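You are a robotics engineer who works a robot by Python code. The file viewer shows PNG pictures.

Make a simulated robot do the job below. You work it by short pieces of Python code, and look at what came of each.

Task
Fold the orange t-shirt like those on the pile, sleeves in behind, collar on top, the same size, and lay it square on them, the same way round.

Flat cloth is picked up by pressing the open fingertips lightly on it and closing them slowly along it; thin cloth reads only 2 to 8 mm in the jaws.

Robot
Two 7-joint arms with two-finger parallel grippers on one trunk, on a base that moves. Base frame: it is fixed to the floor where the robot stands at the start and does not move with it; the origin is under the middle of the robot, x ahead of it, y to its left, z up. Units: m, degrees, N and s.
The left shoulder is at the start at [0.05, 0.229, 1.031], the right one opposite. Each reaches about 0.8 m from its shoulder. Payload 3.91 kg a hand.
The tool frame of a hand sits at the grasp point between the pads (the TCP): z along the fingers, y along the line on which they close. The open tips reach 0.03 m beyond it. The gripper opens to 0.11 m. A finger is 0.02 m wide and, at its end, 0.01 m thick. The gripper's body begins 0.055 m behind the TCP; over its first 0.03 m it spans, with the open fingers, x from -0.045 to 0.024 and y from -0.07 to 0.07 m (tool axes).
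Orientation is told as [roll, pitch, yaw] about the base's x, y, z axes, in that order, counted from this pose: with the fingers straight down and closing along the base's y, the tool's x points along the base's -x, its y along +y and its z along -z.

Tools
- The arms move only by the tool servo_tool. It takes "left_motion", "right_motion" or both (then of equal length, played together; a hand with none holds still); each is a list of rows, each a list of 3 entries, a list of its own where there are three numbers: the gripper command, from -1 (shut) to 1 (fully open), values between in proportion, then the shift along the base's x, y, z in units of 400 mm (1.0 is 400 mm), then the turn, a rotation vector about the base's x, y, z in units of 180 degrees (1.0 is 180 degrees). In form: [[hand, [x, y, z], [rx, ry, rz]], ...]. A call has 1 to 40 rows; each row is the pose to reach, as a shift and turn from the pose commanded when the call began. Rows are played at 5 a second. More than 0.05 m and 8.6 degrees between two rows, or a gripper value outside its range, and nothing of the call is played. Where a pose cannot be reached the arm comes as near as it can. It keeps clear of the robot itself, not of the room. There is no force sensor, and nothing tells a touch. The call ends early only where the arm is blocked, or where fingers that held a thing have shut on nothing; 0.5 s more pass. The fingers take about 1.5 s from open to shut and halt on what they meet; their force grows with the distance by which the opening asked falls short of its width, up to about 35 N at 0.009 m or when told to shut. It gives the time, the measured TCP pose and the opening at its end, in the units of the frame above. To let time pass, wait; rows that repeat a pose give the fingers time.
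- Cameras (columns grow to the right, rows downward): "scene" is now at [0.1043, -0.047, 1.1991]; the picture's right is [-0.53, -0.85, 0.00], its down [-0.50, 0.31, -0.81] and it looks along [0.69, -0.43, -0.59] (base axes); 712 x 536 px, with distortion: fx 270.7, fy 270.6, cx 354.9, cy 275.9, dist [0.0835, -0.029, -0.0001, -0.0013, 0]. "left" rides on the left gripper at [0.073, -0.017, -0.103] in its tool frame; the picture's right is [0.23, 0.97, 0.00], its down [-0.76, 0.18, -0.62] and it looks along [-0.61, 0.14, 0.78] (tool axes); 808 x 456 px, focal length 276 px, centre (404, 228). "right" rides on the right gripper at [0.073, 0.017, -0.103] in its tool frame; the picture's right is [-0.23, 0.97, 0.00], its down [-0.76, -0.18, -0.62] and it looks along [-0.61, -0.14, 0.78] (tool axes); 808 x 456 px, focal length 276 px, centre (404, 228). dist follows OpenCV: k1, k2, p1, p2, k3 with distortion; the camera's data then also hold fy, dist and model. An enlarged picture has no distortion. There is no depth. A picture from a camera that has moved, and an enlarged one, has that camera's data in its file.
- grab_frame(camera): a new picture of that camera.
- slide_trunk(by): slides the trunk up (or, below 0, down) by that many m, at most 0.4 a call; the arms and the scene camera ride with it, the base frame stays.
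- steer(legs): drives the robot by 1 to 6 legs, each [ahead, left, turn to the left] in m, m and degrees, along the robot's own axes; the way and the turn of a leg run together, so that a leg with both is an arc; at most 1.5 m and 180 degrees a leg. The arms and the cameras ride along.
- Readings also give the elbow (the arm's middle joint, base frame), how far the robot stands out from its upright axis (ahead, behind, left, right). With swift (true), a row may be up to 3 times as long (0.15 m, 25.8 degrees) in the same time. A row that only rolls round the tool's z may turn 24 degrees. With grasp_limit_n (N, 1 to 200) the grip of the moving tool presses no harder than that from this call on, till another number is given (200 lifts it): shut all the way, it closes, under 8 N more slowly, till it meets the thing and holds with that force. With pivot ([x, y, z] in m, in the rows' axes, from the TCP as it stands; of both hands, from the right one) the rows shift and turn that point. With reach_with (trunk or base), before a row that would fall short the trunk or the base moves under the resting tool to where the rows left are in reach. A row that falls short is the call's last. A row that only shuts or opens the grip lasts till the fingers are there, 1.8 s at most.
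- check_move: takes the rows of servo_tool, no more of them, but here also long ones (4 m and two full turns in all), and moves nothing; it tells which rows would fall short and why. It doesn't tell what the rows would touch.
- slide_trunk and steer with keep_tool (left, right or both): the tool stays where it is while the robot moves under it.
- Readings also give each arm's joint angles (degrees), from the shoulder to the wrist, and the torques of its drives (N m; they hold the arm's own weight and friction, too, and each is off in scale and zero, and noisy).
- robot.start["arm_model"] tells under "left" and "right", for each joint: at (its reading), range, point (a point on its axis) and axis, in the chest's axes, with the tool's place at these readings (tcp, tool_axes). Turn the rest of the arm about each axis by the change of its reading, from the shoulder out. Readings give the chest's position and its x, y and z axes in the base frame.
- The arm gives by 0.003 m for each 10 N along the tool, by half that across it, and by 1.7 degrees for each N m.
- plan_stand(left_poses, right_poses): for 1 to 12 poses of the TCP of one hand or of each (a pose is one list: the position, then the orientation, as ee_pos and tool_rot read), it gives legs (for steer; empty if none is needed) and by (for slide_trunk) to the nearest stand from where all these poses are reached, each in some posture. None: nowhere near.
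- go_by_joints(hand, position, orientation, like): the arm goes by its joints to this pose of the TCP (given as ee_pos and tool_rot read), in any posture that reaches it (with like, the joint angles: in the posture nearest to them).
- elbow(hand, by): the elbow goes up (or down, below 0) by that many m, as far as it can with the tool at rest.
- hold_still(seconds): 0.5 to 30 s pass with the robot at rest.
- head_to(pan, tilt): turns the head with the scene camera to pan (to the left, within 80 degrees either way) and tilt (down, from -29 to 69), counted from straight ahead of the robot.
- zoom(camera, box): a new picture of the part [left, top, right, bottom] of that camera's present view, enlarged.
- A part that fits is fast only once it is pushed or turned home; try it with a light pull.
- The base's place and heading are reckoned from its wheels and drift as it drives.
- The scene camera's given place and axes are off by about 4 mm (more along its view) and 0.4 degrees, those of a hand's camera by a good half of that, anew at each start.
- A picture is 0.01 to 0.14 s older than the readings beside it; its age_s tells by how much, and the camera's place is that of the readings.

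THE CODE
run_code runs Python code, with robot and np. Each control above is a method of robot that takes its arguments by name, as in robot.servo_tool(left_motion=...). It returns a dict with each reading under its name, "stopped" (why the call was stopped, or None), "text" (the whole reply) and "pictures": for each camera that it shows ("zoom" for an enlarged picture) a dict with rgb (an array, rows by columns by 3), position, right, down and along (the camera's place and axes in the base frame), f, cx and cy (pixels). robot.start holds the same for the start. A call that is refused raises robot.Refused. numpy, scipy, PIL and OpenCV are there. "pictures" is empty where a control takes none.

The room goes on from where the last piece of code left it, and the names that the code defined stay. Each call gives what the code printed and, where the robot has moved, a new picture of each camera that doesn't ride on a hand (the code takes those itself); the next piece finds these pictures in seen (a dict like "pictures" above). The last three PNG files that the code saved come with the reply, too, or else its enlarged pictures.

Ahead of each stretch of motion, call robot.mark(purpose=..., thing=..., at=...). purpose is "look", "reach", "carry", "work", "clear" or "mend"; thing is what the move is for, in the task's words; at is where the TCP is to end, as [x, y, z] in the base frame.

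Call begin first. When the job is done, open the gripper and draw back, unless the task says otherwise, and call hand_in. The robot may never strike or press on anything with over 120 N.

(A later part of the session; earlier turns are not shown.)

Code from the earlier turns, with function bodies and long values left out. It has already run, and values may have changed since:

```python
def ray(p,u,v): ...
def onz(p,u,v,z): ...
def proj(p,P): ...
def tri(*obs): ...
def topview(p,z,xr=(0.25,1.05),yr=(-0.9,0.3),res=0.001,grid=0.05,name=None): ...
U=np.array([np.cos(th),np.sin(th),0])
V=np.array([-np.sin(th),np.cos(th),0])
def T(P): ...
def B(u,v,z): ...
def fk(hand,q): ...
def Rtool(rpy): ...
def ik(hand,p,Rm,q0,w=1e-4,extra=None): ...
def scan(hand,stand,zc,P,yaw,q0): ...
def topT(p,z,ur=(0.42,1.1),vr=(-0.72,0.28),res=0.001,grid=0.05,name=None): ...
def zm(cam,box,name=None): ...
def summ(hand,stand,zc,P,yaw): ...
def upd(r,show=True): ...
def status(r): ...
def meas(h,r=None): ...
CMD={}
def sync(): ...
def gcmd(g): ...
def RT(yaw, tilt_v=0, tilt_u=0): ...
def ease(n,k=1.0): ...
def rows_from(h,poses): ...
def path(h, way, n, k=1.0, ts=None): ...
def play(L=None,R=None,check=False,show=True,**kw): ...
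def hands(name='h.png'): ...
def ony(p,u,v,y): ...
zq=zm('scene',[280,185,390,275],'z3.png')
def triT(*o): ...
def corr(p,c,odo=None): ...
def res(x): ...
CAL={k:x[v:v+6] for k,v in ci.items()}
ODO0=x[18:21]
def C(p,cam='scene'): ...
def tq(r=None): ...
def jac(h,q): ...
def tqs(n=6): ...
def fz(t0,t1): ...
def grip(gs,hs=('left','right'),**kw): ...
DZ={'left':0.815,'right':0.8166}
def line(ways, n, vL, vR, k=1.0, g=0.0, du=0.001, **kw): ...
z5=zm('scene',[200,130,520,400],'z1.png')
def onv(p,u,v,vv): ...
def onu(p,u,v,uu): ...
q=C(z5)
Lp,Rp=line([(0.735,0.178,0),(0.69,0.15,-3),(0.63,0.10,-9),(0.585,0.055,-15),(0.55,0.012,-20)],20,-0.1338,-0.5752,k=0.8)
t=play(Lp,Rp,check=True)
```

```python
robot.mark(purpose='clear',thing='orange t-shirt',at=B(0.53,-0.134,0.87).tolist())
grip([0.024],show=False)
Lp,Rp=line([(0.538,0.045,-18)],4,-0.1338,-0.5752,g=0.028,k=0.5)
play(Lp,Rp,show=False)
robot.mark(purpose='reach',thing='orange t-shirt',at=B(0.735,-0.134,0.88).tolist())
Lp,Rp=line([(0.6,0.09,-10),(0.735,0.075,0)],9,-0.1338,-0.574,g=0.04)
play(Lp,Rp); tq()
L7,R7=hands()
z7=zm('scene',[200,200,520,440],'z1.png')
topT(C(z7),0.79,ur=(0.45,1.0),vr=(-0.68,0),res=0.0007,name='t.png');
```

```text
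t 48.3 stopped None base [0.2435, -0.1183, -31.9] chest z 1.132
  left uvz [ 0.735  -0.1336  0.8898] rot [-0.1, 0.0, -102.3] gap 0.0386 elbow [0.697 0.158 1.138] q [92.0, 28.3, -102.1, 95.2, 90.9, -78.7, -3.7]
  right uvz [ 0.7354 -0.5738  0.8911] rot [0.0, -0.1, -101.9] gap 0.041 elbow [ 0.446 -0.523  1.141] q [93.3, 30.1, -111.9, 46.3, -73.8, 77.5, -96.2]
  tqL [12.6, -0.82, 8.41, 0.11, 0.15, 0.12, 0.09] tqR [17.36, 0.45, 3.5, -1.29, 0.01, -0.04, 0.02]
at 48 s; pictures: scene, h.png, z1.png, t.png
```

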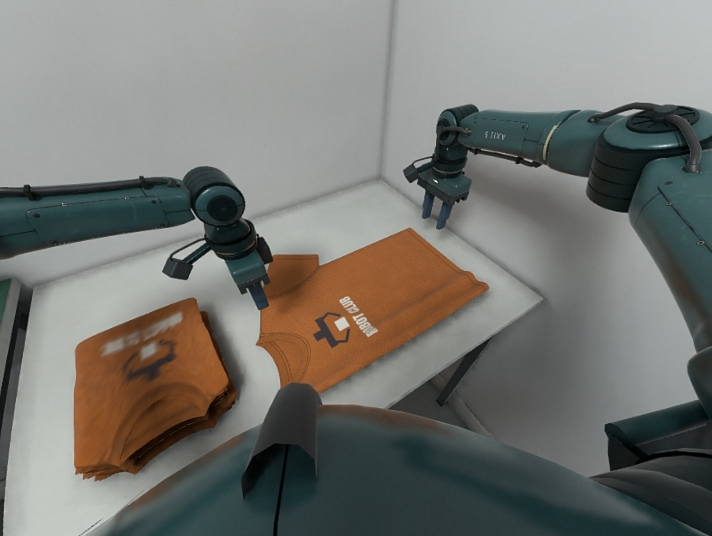

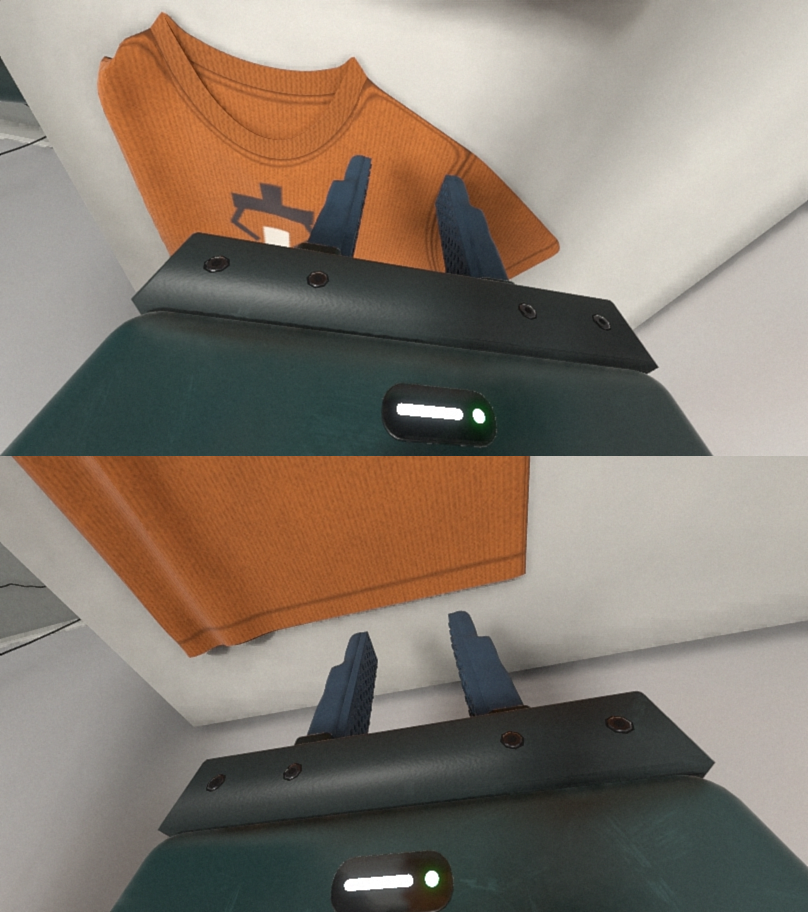

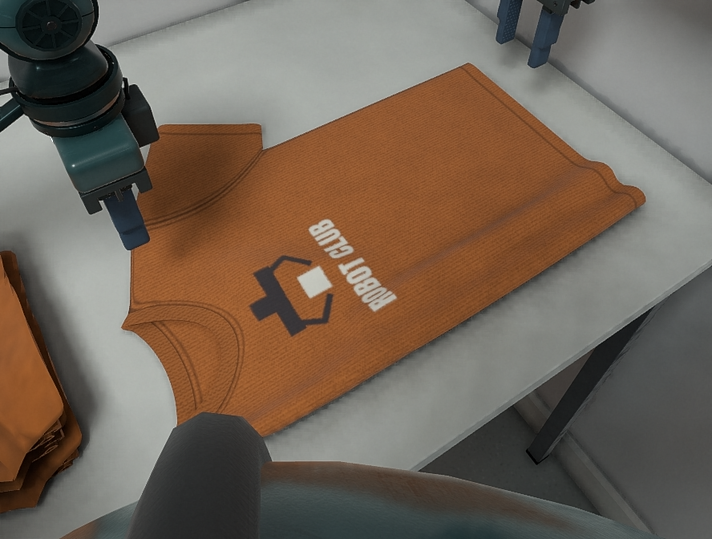

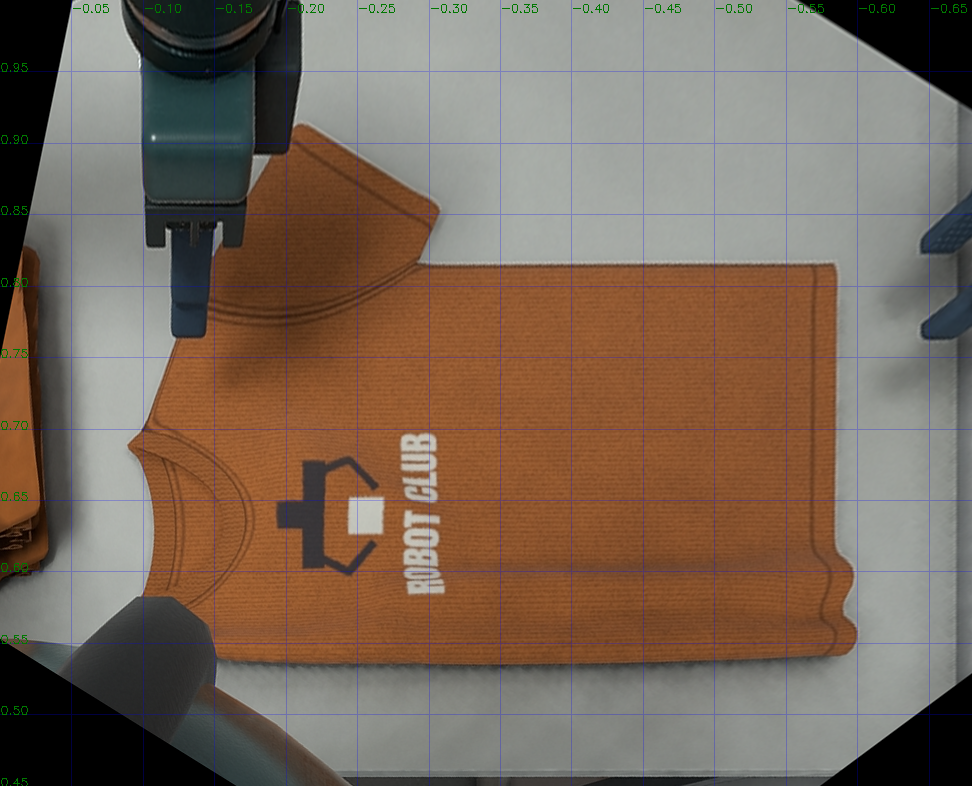

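```python
a1=zm('right',[170,130,320,215],'z1.png'); a2=zm('scene',[440,250,505,305],'z2.png'); a3=zm('left',[70,0,270,130],'z3.png')
```

```text
at 48 s; pictures: z1.png, z2.png, z3.png
```

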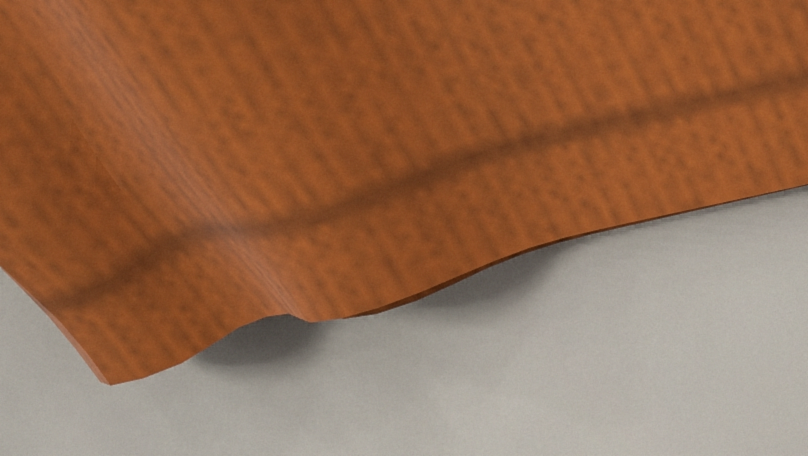

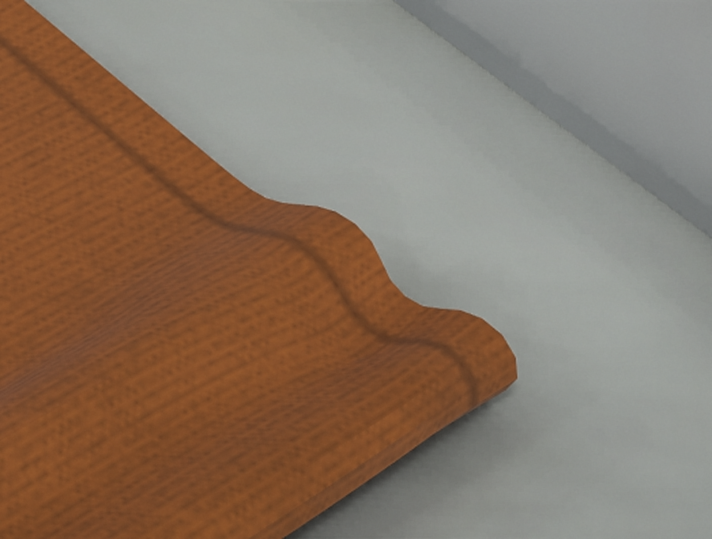

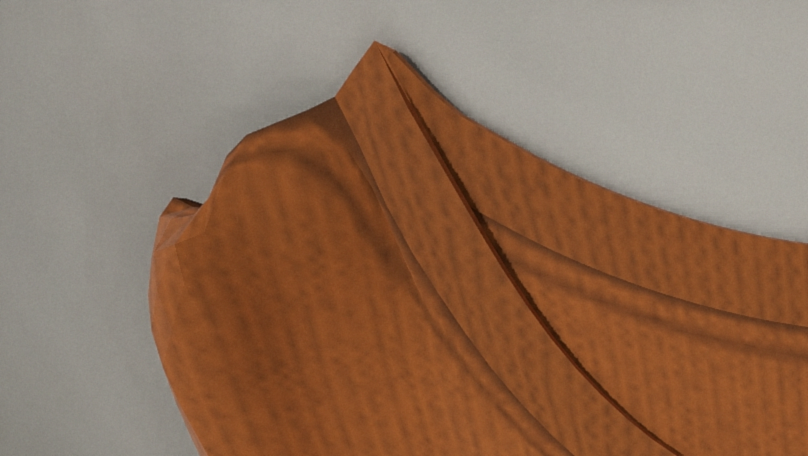

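```python
zp7=zm('scene',[55,285,265,495],'z1.png')
def C0(p,cam='scene'): return corr(p,CAL[cam],ODO0)
topT(C(zp7),0.83,ur=(0.55,0.88),vr=(-0.08,0.22),res=0.0005,name='t.png');
topT(C0(zq),0.83,ur=(0.55,0.88),vr=(-0.08,0.22),res=0.0005,name='t2.png');
```

```text
at 48 s; pictures: z1.png, t.png, t2.png
```

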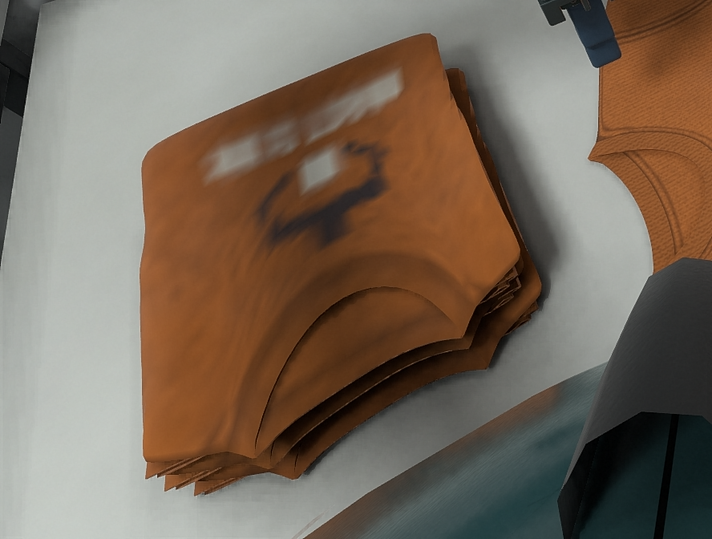

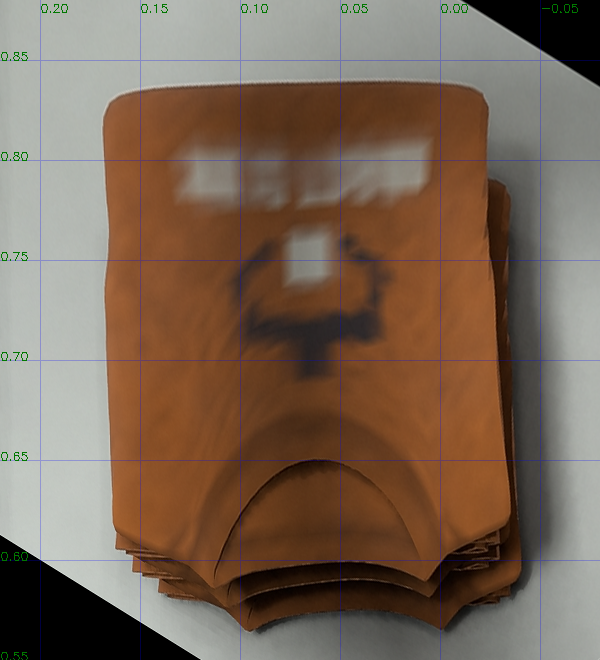

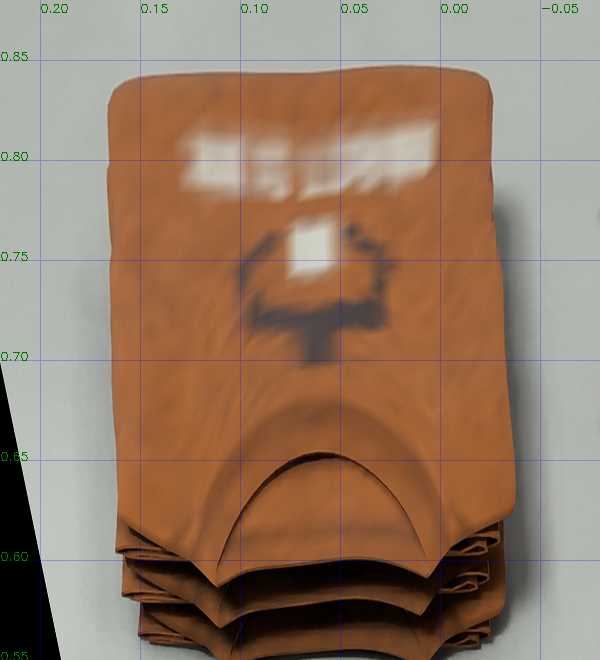

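```python
robot.mark(purpose='reach',thing='orange t-shirt',at=B(0.731,-0.133,0.815).tolist())
t0=tqs(1)
Lp=path('left',[(B(0.731,-0.133,0.835),RT(-90),0.04),(B(0.731,-0.133,0.8132),RT(-90),0.04)],7)
Rp=path('right',[(B(0.7345,-0.572,0.835),RT(-90),0.04),(B(0.7345,-0.572,0.8148),RT(-90),0.04)],7)
play(Lp,Rp); tq(); print(fz(t0,tqs(1)))
L8,R8=hands()
```

```text
t 50.3 stopped None base [0.2435, -0.1183, -31.9] chest z 1.1332
  left uvz [ 0.7309 -0.133   0.8152] rot [0.1, -0.2, -102.2] gap 0.0386 elbow [0.696 0.15  1.102] q [84.8, 26.5, -106.4, 92.0, 84.3, -71.4, -3.1]
  right uvz [ 0.7344 -0.5726  0.8164] rot [0.3, -0.2, -102.0] gap 0.0394 elbow [ 0.454 -0.511  1.099] q [84.5, 27.1, -111.5, 40.3, -74.6, 70.6, -98.4]
  tqL [10.56, -0.51, 6.57, 0.75, 0.18, 0.32, 0.1] tqR [15.16, 0.8, 2.55, -1.08, 0.18, 0.04, 0.0]
{'left': 5.3, 'right': 4.0}
at 50 s; pictures: scene, h.png
```

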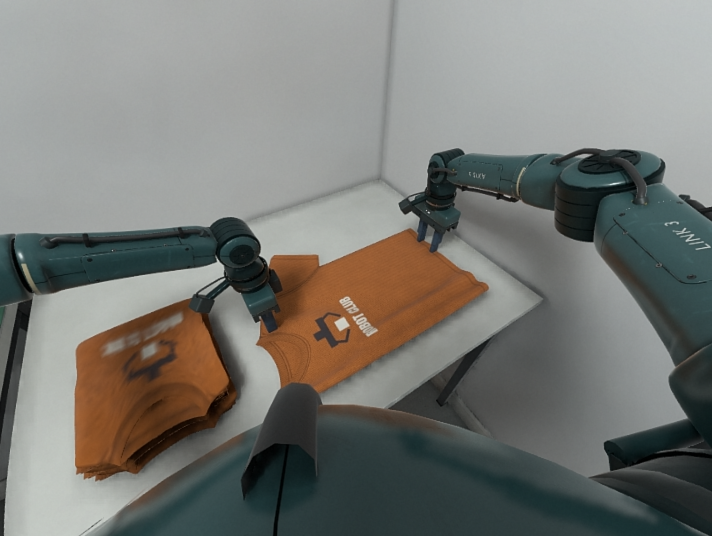

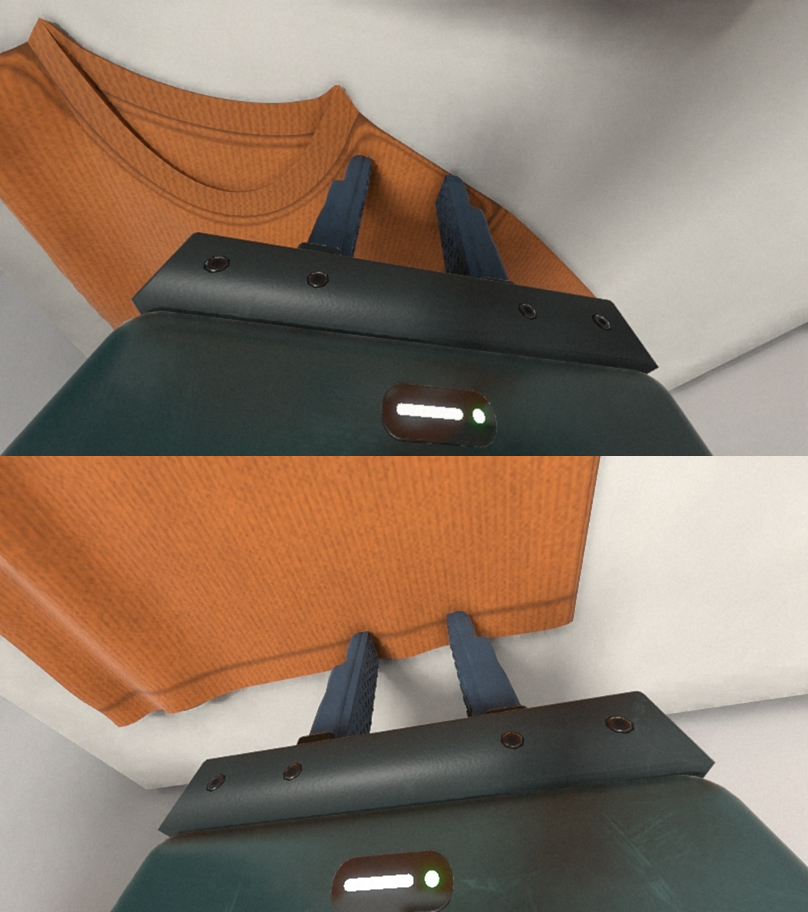

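```python
robot.mark(purpose='work',thing='orange t-shirt',at=B(0.714,-0.133,0.815).tolist())
gs=[0.036,0.032,0.028,0.024,0.02,0.016,0.012,0.008,0.004,0.0,0.0]
mk=lambda h:[(CMD[h][0]-U*(0.04-max(g,0.005))/2,CMD[h][1],g) for g in gs]
play(mk('left'),mk('right')); tq()
L9,R9=hands()
```

```text
t 53.3 stopped None base [0.2435, -0.1183, -31.9] chest z 1.1332
  left uvz [ 0.7142 -0.1331  0.815 ] rot [0.2, -0.4, -102.2] gap 0.0031 elbow [0.697 0.152 1.101] q [84.7, 26.9, -106.5, 95.7, 82.9, -71.3, 0.4]
  right uvz [ 0.7168 -0.5724  0.8162] rot [0.1, 0.0, -102.0] gap 0.0031 elbow [ 0.437 -0.53   1.106] q [86.0, 31.9, -112.3, 48.8, -75.9, 69.4, -94.9]
  tqL [9.87, -0.93, 6.59, 0.67, 0.35, 0.24, 0.13] tqR [14.82, 0.9, 2.9, -1.36, 0.08, 0.09, -0.01]
at 53 s; pictures: scene, h.png
```

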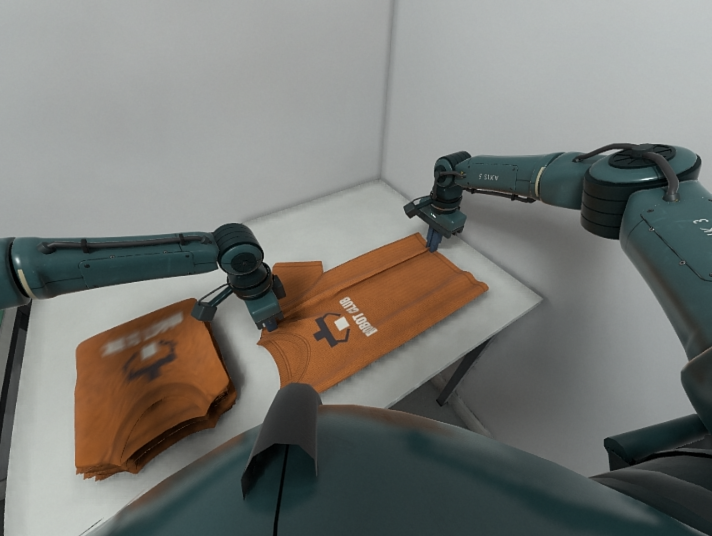

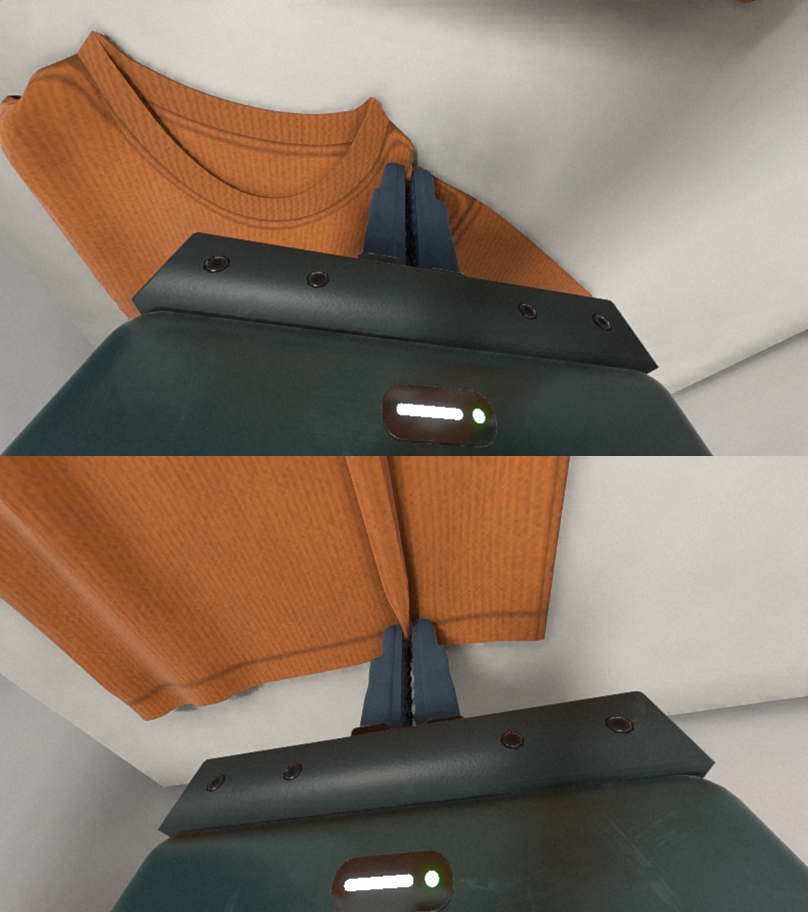

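```python
print('far hem corner',T(onz(C(R8,'right'),573,622-456,0.788)).round(3),T(onz(C(R9,'right'),545,639-456,0.788)).round(3))
robot.mark(purpose='work',thing='orange t-shirt',at=B(0.56,-0.133,1.0).tolist())
Lp,Rp=line([(0.707,0.045,0),(0.678,0.108,0),(0.63,0.155,0),(0.562,0.184,0)],16,-0.1318,-0.5733,du=0.003)
t=play(Lp,Rp,check=True)
if 'short' not in t: play(Lp,Rp); tq()
L10,R10=hands()
zl3=zm('left',[300,50,580,260],'z1.png'); zr3=zm('right',[280,0,580,220],'z2.png')
```

```text
far hem corner [ 0.813 -0.584  0.788] [ 0.782 -0.591  0.788]
every row is in reach
t 57.0 stopped None base [0.2435, -0.1183, -31.9] chest z 1.1323
  left uvz [ 0.5619 -0.1309  0.9994] rot [-0.1, -0.1, -102.3] gap 0.0031 elbow [0.69  0.141 1.205] q [104.5, 24.5, -91.7, 124.1, 103.4, -86.1, 28.6]
  right uvz [ 0.5657 -0.5738  1.0009] rot [0.0, -0.3, -101.8] gap 0.0031 elbow [ 0.266 -0.601  1.189] q [115.6, 65.1, -112.7, 96.4, -79.8, 89.7, -81.0]
  tqL [9.39, -0.5, 7.35, -1.1, 0.24, 0.26, 0.09] tqR [10.75, -3.82, 5.64, -1.41, 0.09, 0.1, -0.05]
at 58 s; pictures: scene, h.png, z1.png, z2.png
```

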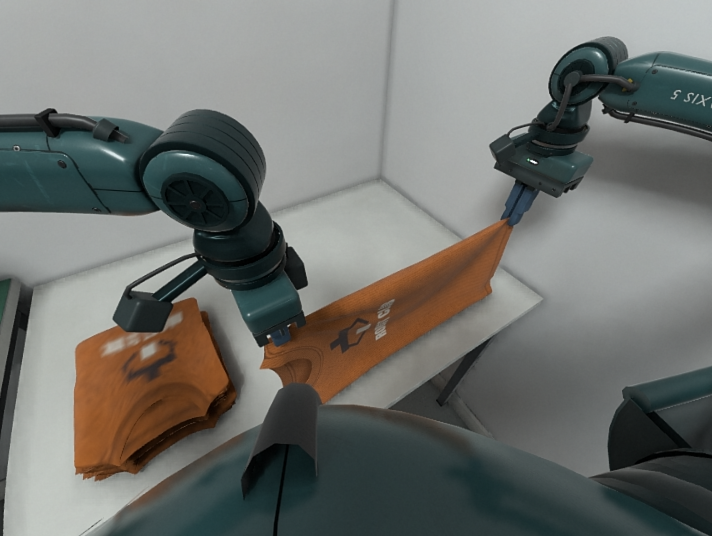

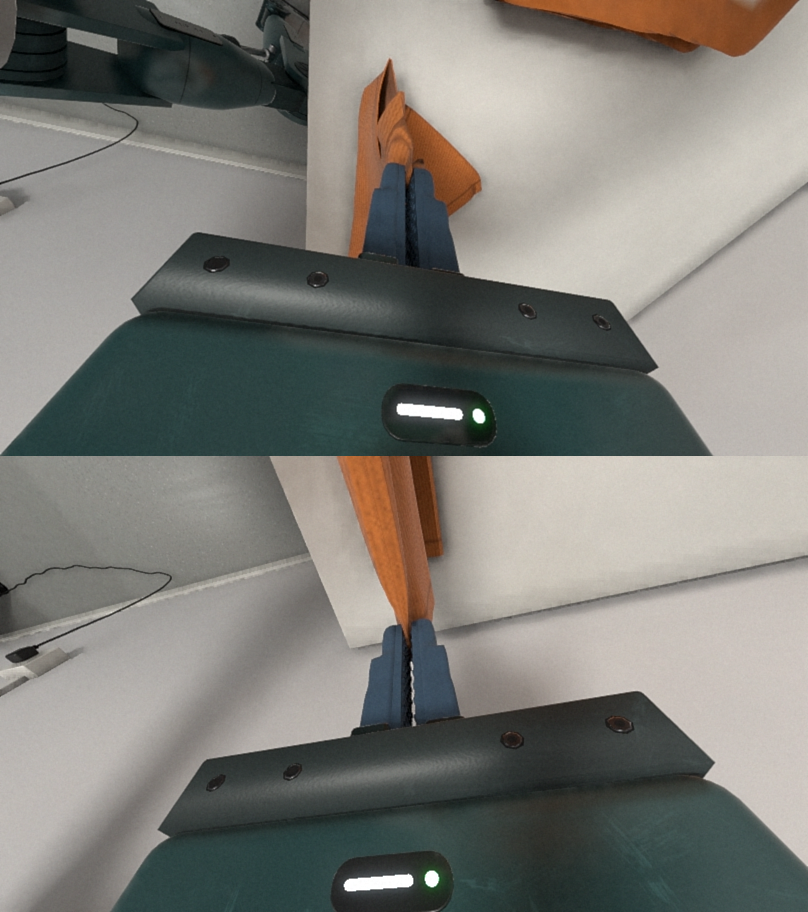

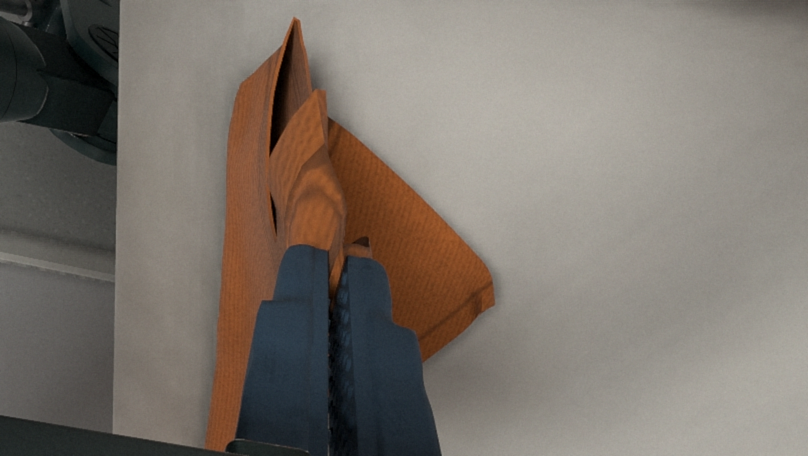

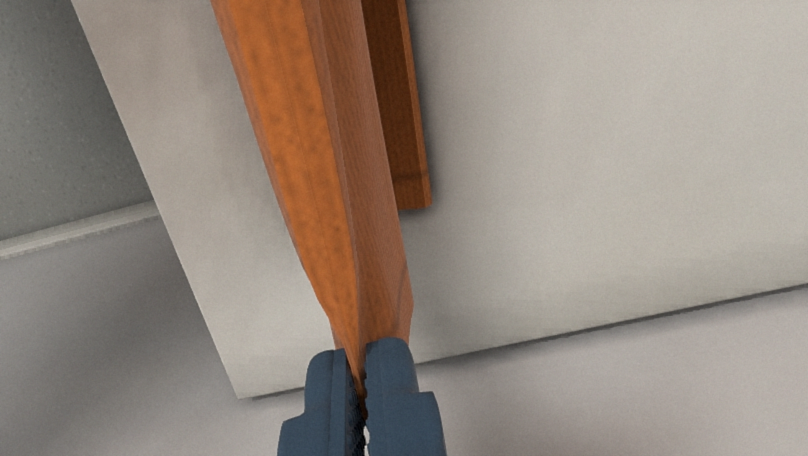

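```python
q=C(zl3,'left');print('sleeve1',[T(onz(q,*p,0.79)).round(3) for p in [(495,305),(490,270),(330,118),(425,362),(238,86),(205,445)]])
q=C(zr3,'right');print('flap1',[T(onz(q,*p,z)).round(3) for p in [(431,207),(405,0)] for z in (0.79,0.8)], 'flap2 hem',onv(q,412,310,-0.588))
a1=zm('left',[400,140,500,225],'z1.png'); a2=zm('right',[390,40,470,120],'z2.png'); a3=zm('scene',[250,200,530,410],'z3.png')
```

```text
sleeve1 [array([ 0.685, -0.216,  0.79 ]), array([ 0.673, -0.195,  0.79 ]), array([ 0.563, -0.136,  0.79 ]), array([ 0.659, -0.267,  0.79 ]), array([ 0.517, -0.132,  0.79 ]), array([ 0.528, -0.375,  0.79 ])]
flap1 [array([ 0.598, -0.588,  0.79 ]), array([ 0.597, -0.585,  0.8  ]), array([ 0.599, -0.505,  0.79 ]), array([ 0.598, -0.505,  0.8  ])] flap2 hem [ 0.578 -0.588  0.909]
at 58 s; pictures: z1.png, z2.png, z3.png
```

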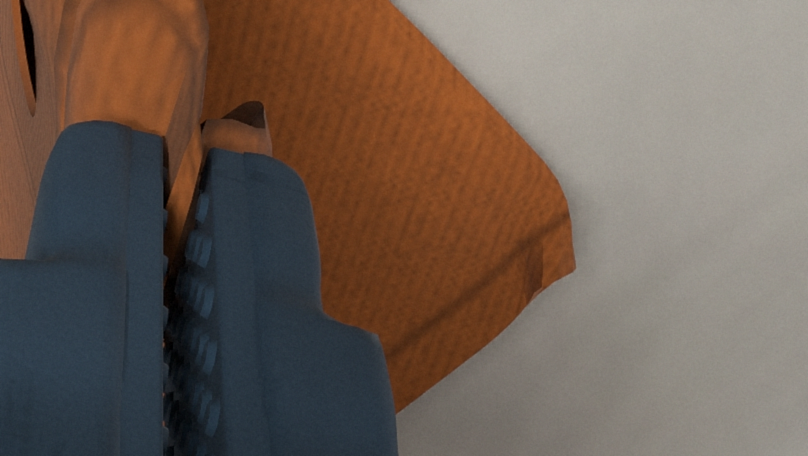

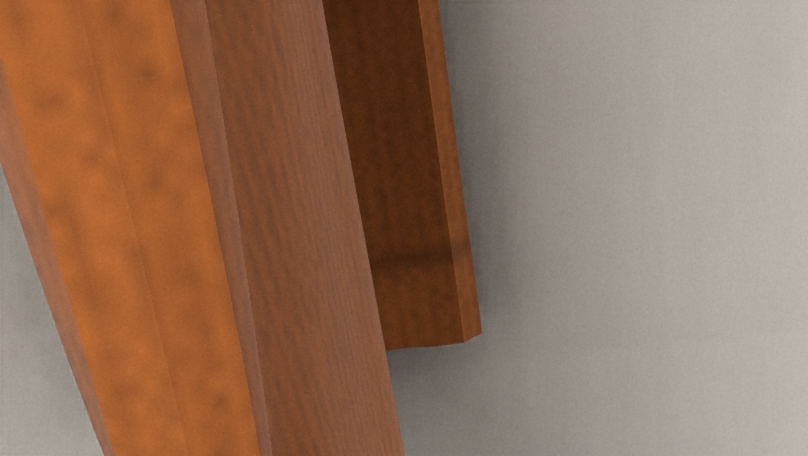

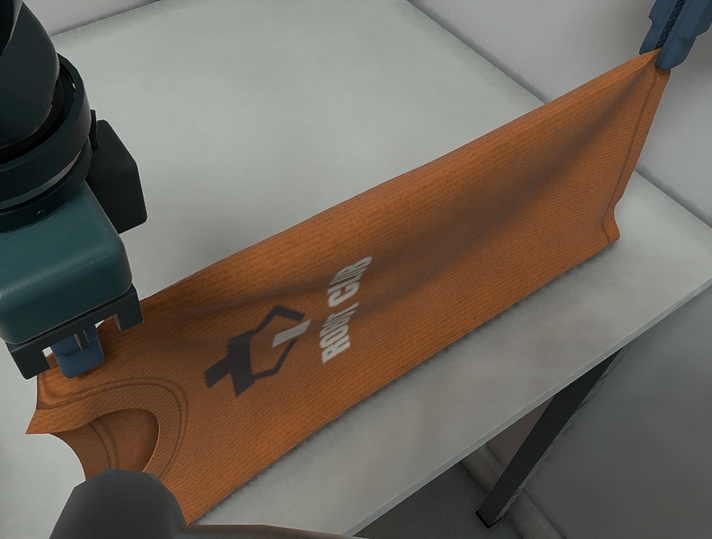

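```python
q=C(a1,'left')
for vv in (-0.205,-0.212,-0.22): print(onv(q,262,102,vv))
q=C(a3); print('ridge',[onu(q,*p,0.565) for p in [(145,300),(250,248),(330,205),(480,133),(640,55)]])
print('near fold',[T(onz(q,*p,0.789)).round(3) for p in [(200,520),(330,425),(480,328),(618,240)]])
a1=zm('left',[385,140,445,185],'z1.png')
```

```text
[ 0.604 -0.205  0.759]
[ 0.607 -0.212  0.742]
[ 0.611 -0.22   0.724]
ridge [array([ 0.565, -0.17 ,  0.984]), array([ 0.565, -0.231,  0.985]), array([ 0.565, -0.283,  0.988]), array([ 0.565, -0.395,  0.987]), array([ 0.565, -0.543,  0.987])]
near fold [array([ 0.518, -0.159,  0.789]), array([ 0.526, -0.271,  0.789]), array([ 0.529, -0.42 ,  0.789]), array([ 0.531, -0.587,  0.789])]
at 58 s; pictures: z1.png
```

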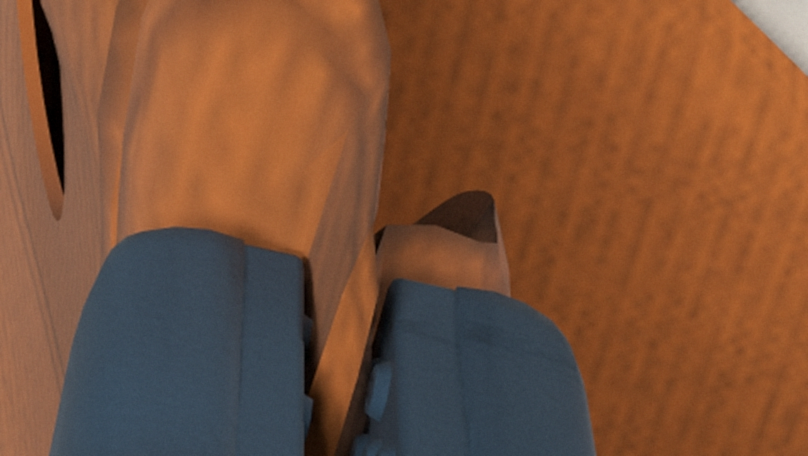

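```python
robot.mark(purpose='work',thing='orange t-shirt',at=B(0.703,-0.133,0.828).tolist())
Lp,Rp=line([(0.546,0.179,0),(0.566,0.153,0),(0.583,0.115,2),(0.61,0.07,5),(0.655,0.033,8),(0.695,0.015,10)],22,-0.131,-0.574,k=0.7,du=0.003)
t=play(Lp,Rp,check=True)
if 'short' not in t: play(Lp,Rp); tq()
L11,R11=hands()
z11=zm('scene',[220,200,520,425],'z1.png')
topT(C(z11),0.793,ur=(0.45,0.85),vr=(-0.68,0),res=0.0007,name='t.png');
```

```text
every row is in reach
t 62.7 stopped None base [0.2435, -0.1183, -31.9] chest z 1.1315
  left uvz [ 0.6998 -0.1308  0.8289] rot [-10.1, 0.0, -102.1] gap 0.0031 elbow [0.696 0.155 1.101] q [84.8, 27.6, -103.9, 92.9, 94.8, -74.8, -6.4]
  right uvz [ 0.7032 -0.574   0.8309] rot [-9.9, -0.2, -102.1] gap 0.0031 elbow [ 0.455 -0.511  1.107] q [86.7, 27.0, -113.7, 40.6, -73.9, 81.4, -98.2]
  tqL [12.35, -0.15, 7.62, 0.76, 0.27, 0.17, 0.16] tqR [16.8, -0.01, 3.23, -2.07, 0.09, 0.28, -0.05]
at 63 s; pictures: scene, h.png, z1.png, t.png
```

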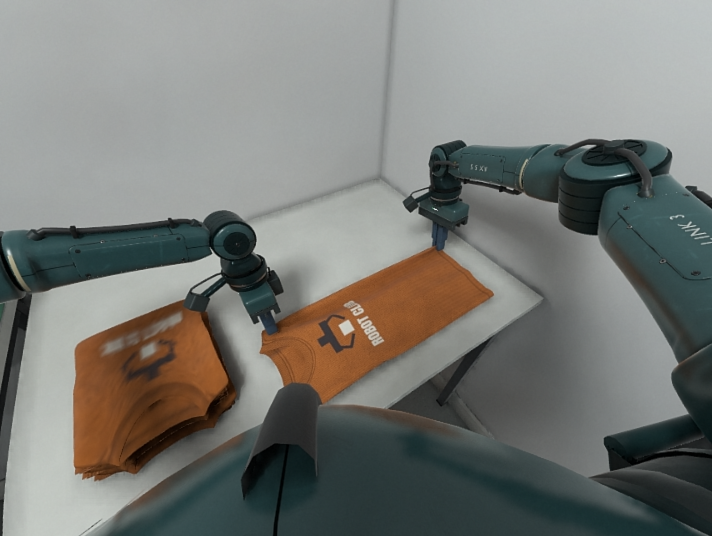

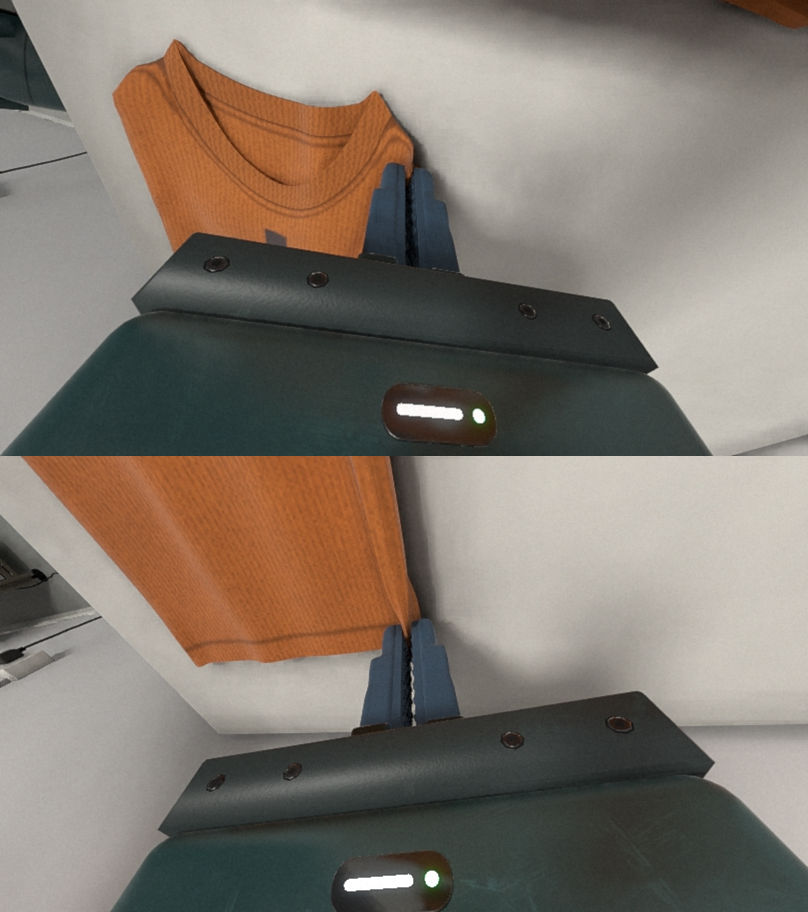

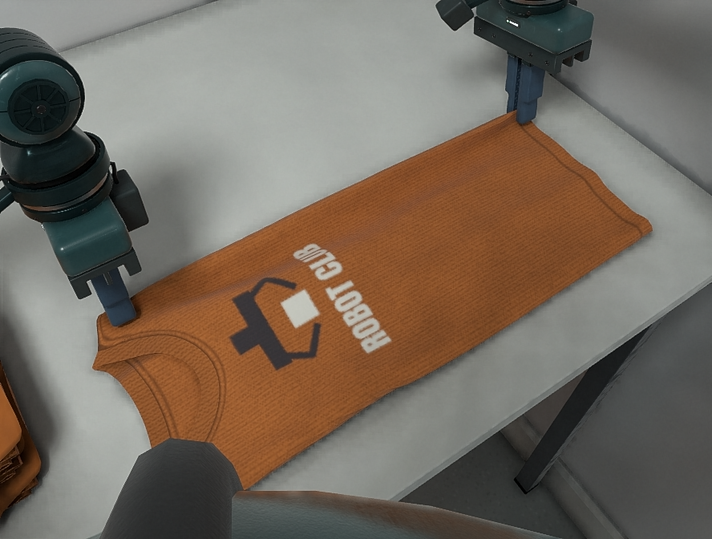

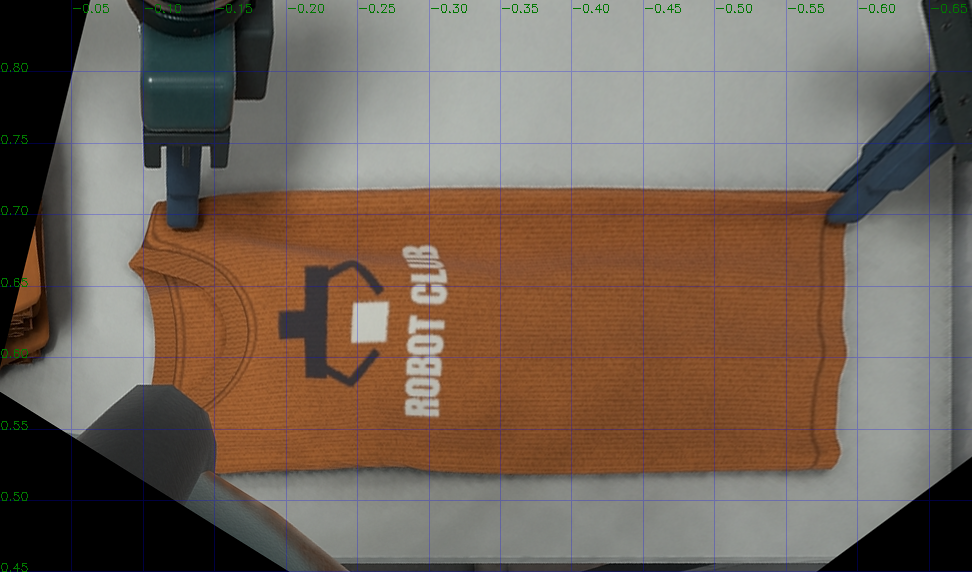

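```python
a1=zm('right',[340,100,480,210],'z1.png'); a2=zm('right',[180,150,420,240],'z2.png'); a3=zm('left',[330,80,470,190],'z3.png')
```

```text
at 63 s; pictures: z1.png, z2.png, z3.png
```

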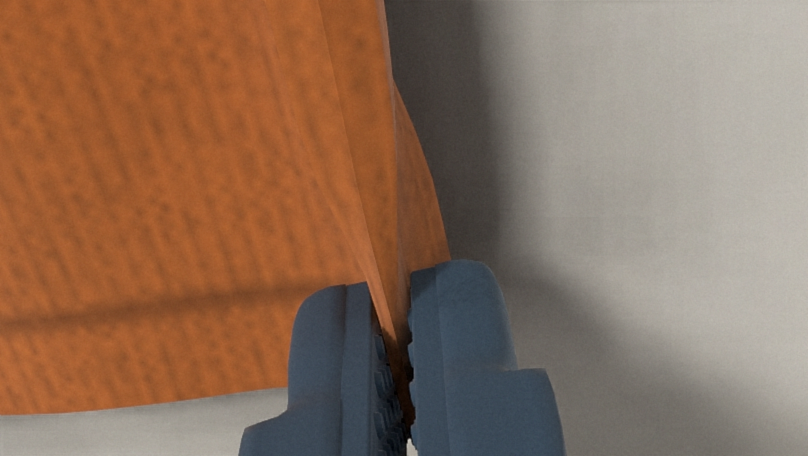

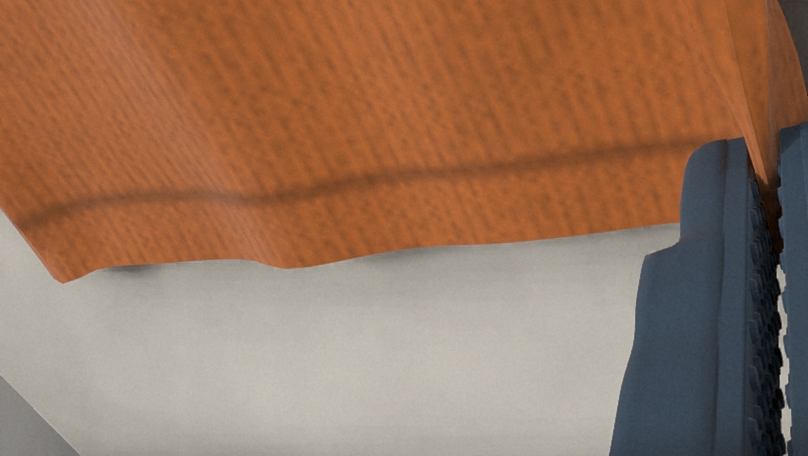

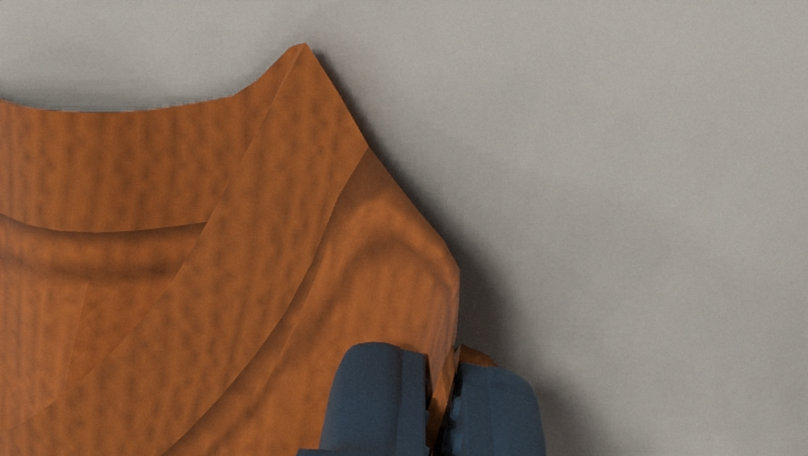

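```python
robot.mark(purpose='work',thing='orange t-shirt',at=B(0.707,-0.133,0.826).tolist())
Lp,Rp=line([(0.701,0.012,10)],2,-0.1315,-0.5735,du=0.003)
play(Lp,Rp,show=False)
robot.mark(purpose='clear',thing='orange t-shirt',at=B(0.71,-0.133,0.90).tolist())
grip([0.024],show=False)
Lp,Rp=line([(0.707,0.045,8),(0.70,0.10,0)],6,-0.1315,-0.5735,g=0.04,k=0.7,du=0.003)
play(Lp,Rp)
L12,R12=hands()
z12=zm('scene',[220,200,520,425],'z1.png')
topT(C(z12),0.795,ur=(0.45,0.85),vr=(-0.68,0),res=0.0007,name='t.png');
```

```text
t 66.5 stopped None base [0.2435, -0.1183, -31.9] chest z 1.1322
  left uvz [ 0.6998 -0.1314  0.915 ] rot [-0.1, -0.1, -102.1] gap 0.0394 elbow [0.696 0.165 1.154] q [95.3, 29.5, -101.4, 103.4, 92.6, -80.3, 3.0]
  right uvz [ 0.7033 -0.5736  0.9165] rot [-0.1, -0.2, -102.0] gap 0.0394 elbow [ 0.409 -0.55   1.165] q [99.3, 38.1, -114.4, 60.6, -74.4, 77.7, -90.7]
at 66 s; pictures: scene, h.png, z1.png, t.png
```

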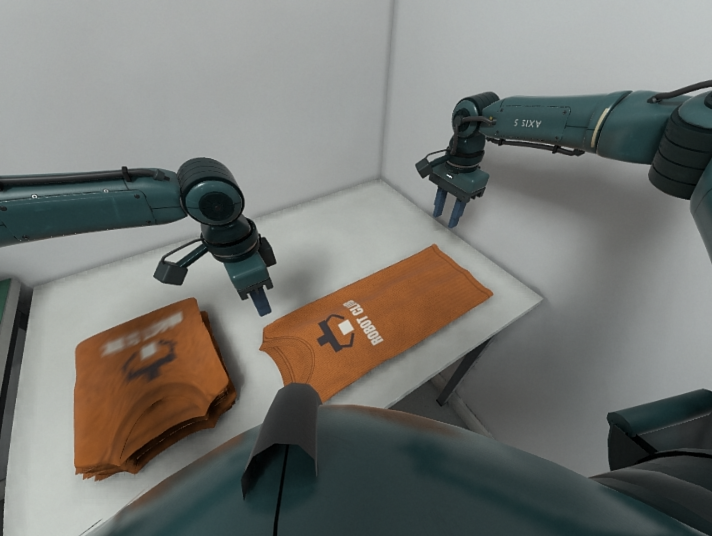

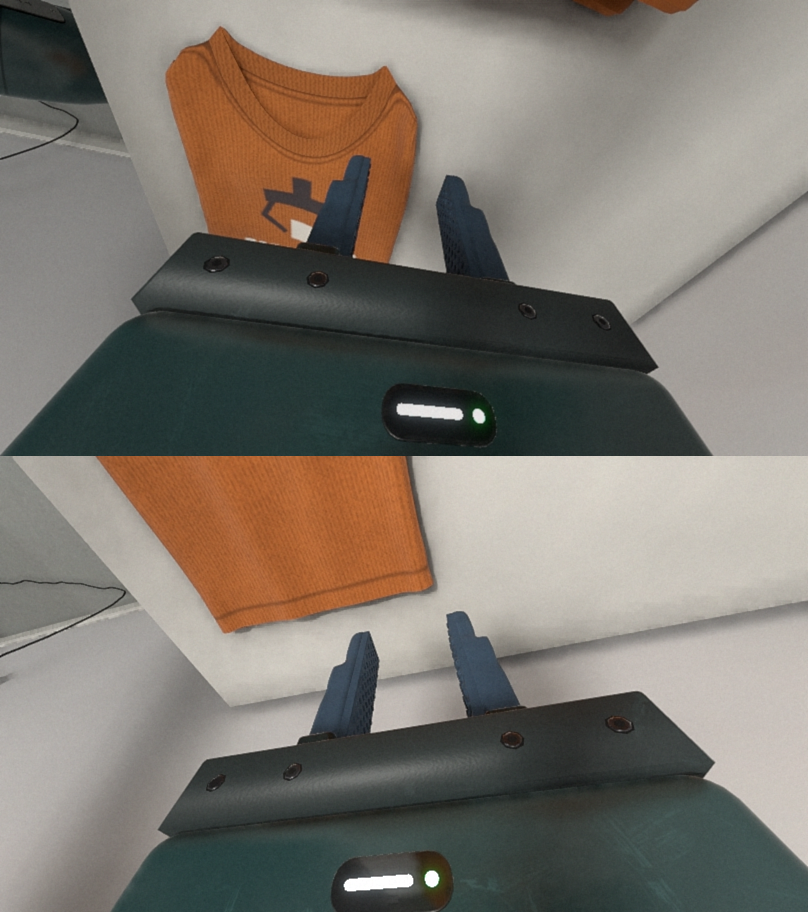

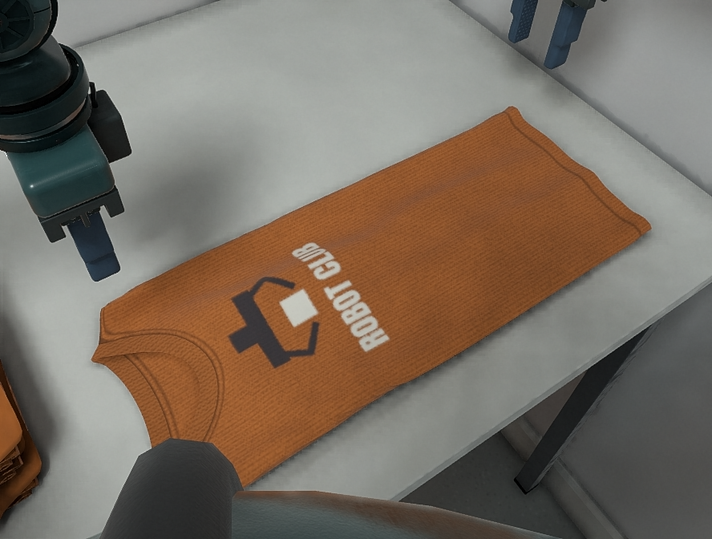

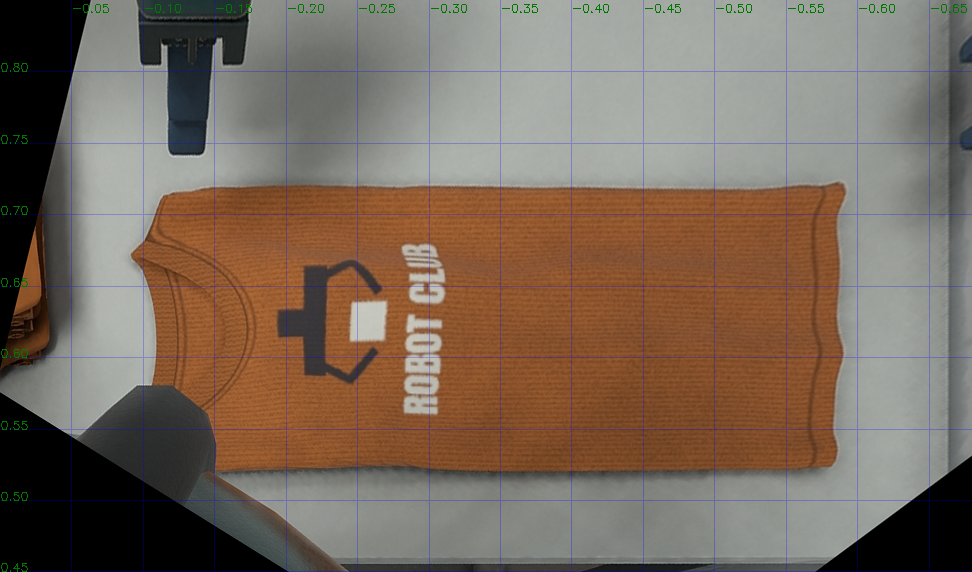

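```python
zh=zm('scene',[140,170,300,330],'z1.png'); zh2=zm('scene',[400,100,520,235],'z2.png')
def direct(h,p,Rm,g,n=12): return path(h,[(p,Rm,g)],n)
for tl in (0,8,14,20):
  for un in (0.537,):
    print('tilt',tl)
    Rm=RT(-180,-tl); tip=B(un,-0.347,0.795)
    Lp=direct('left',B(0.702,-0.347,0.825),RT(-179.9),0.04,20); Rp=direct('right',tip-Rm[:,2]*0.03,Rm,0.04,20)
    play(Lp,Rp,check=True)
```

```text
tilt 0
every row is in reach
tilt 8
every row is in reach
tilt 14
every row is in reach
tilt 20
every row is in reach
at 66 s; pictures: scene, z1.png, z2.png
```

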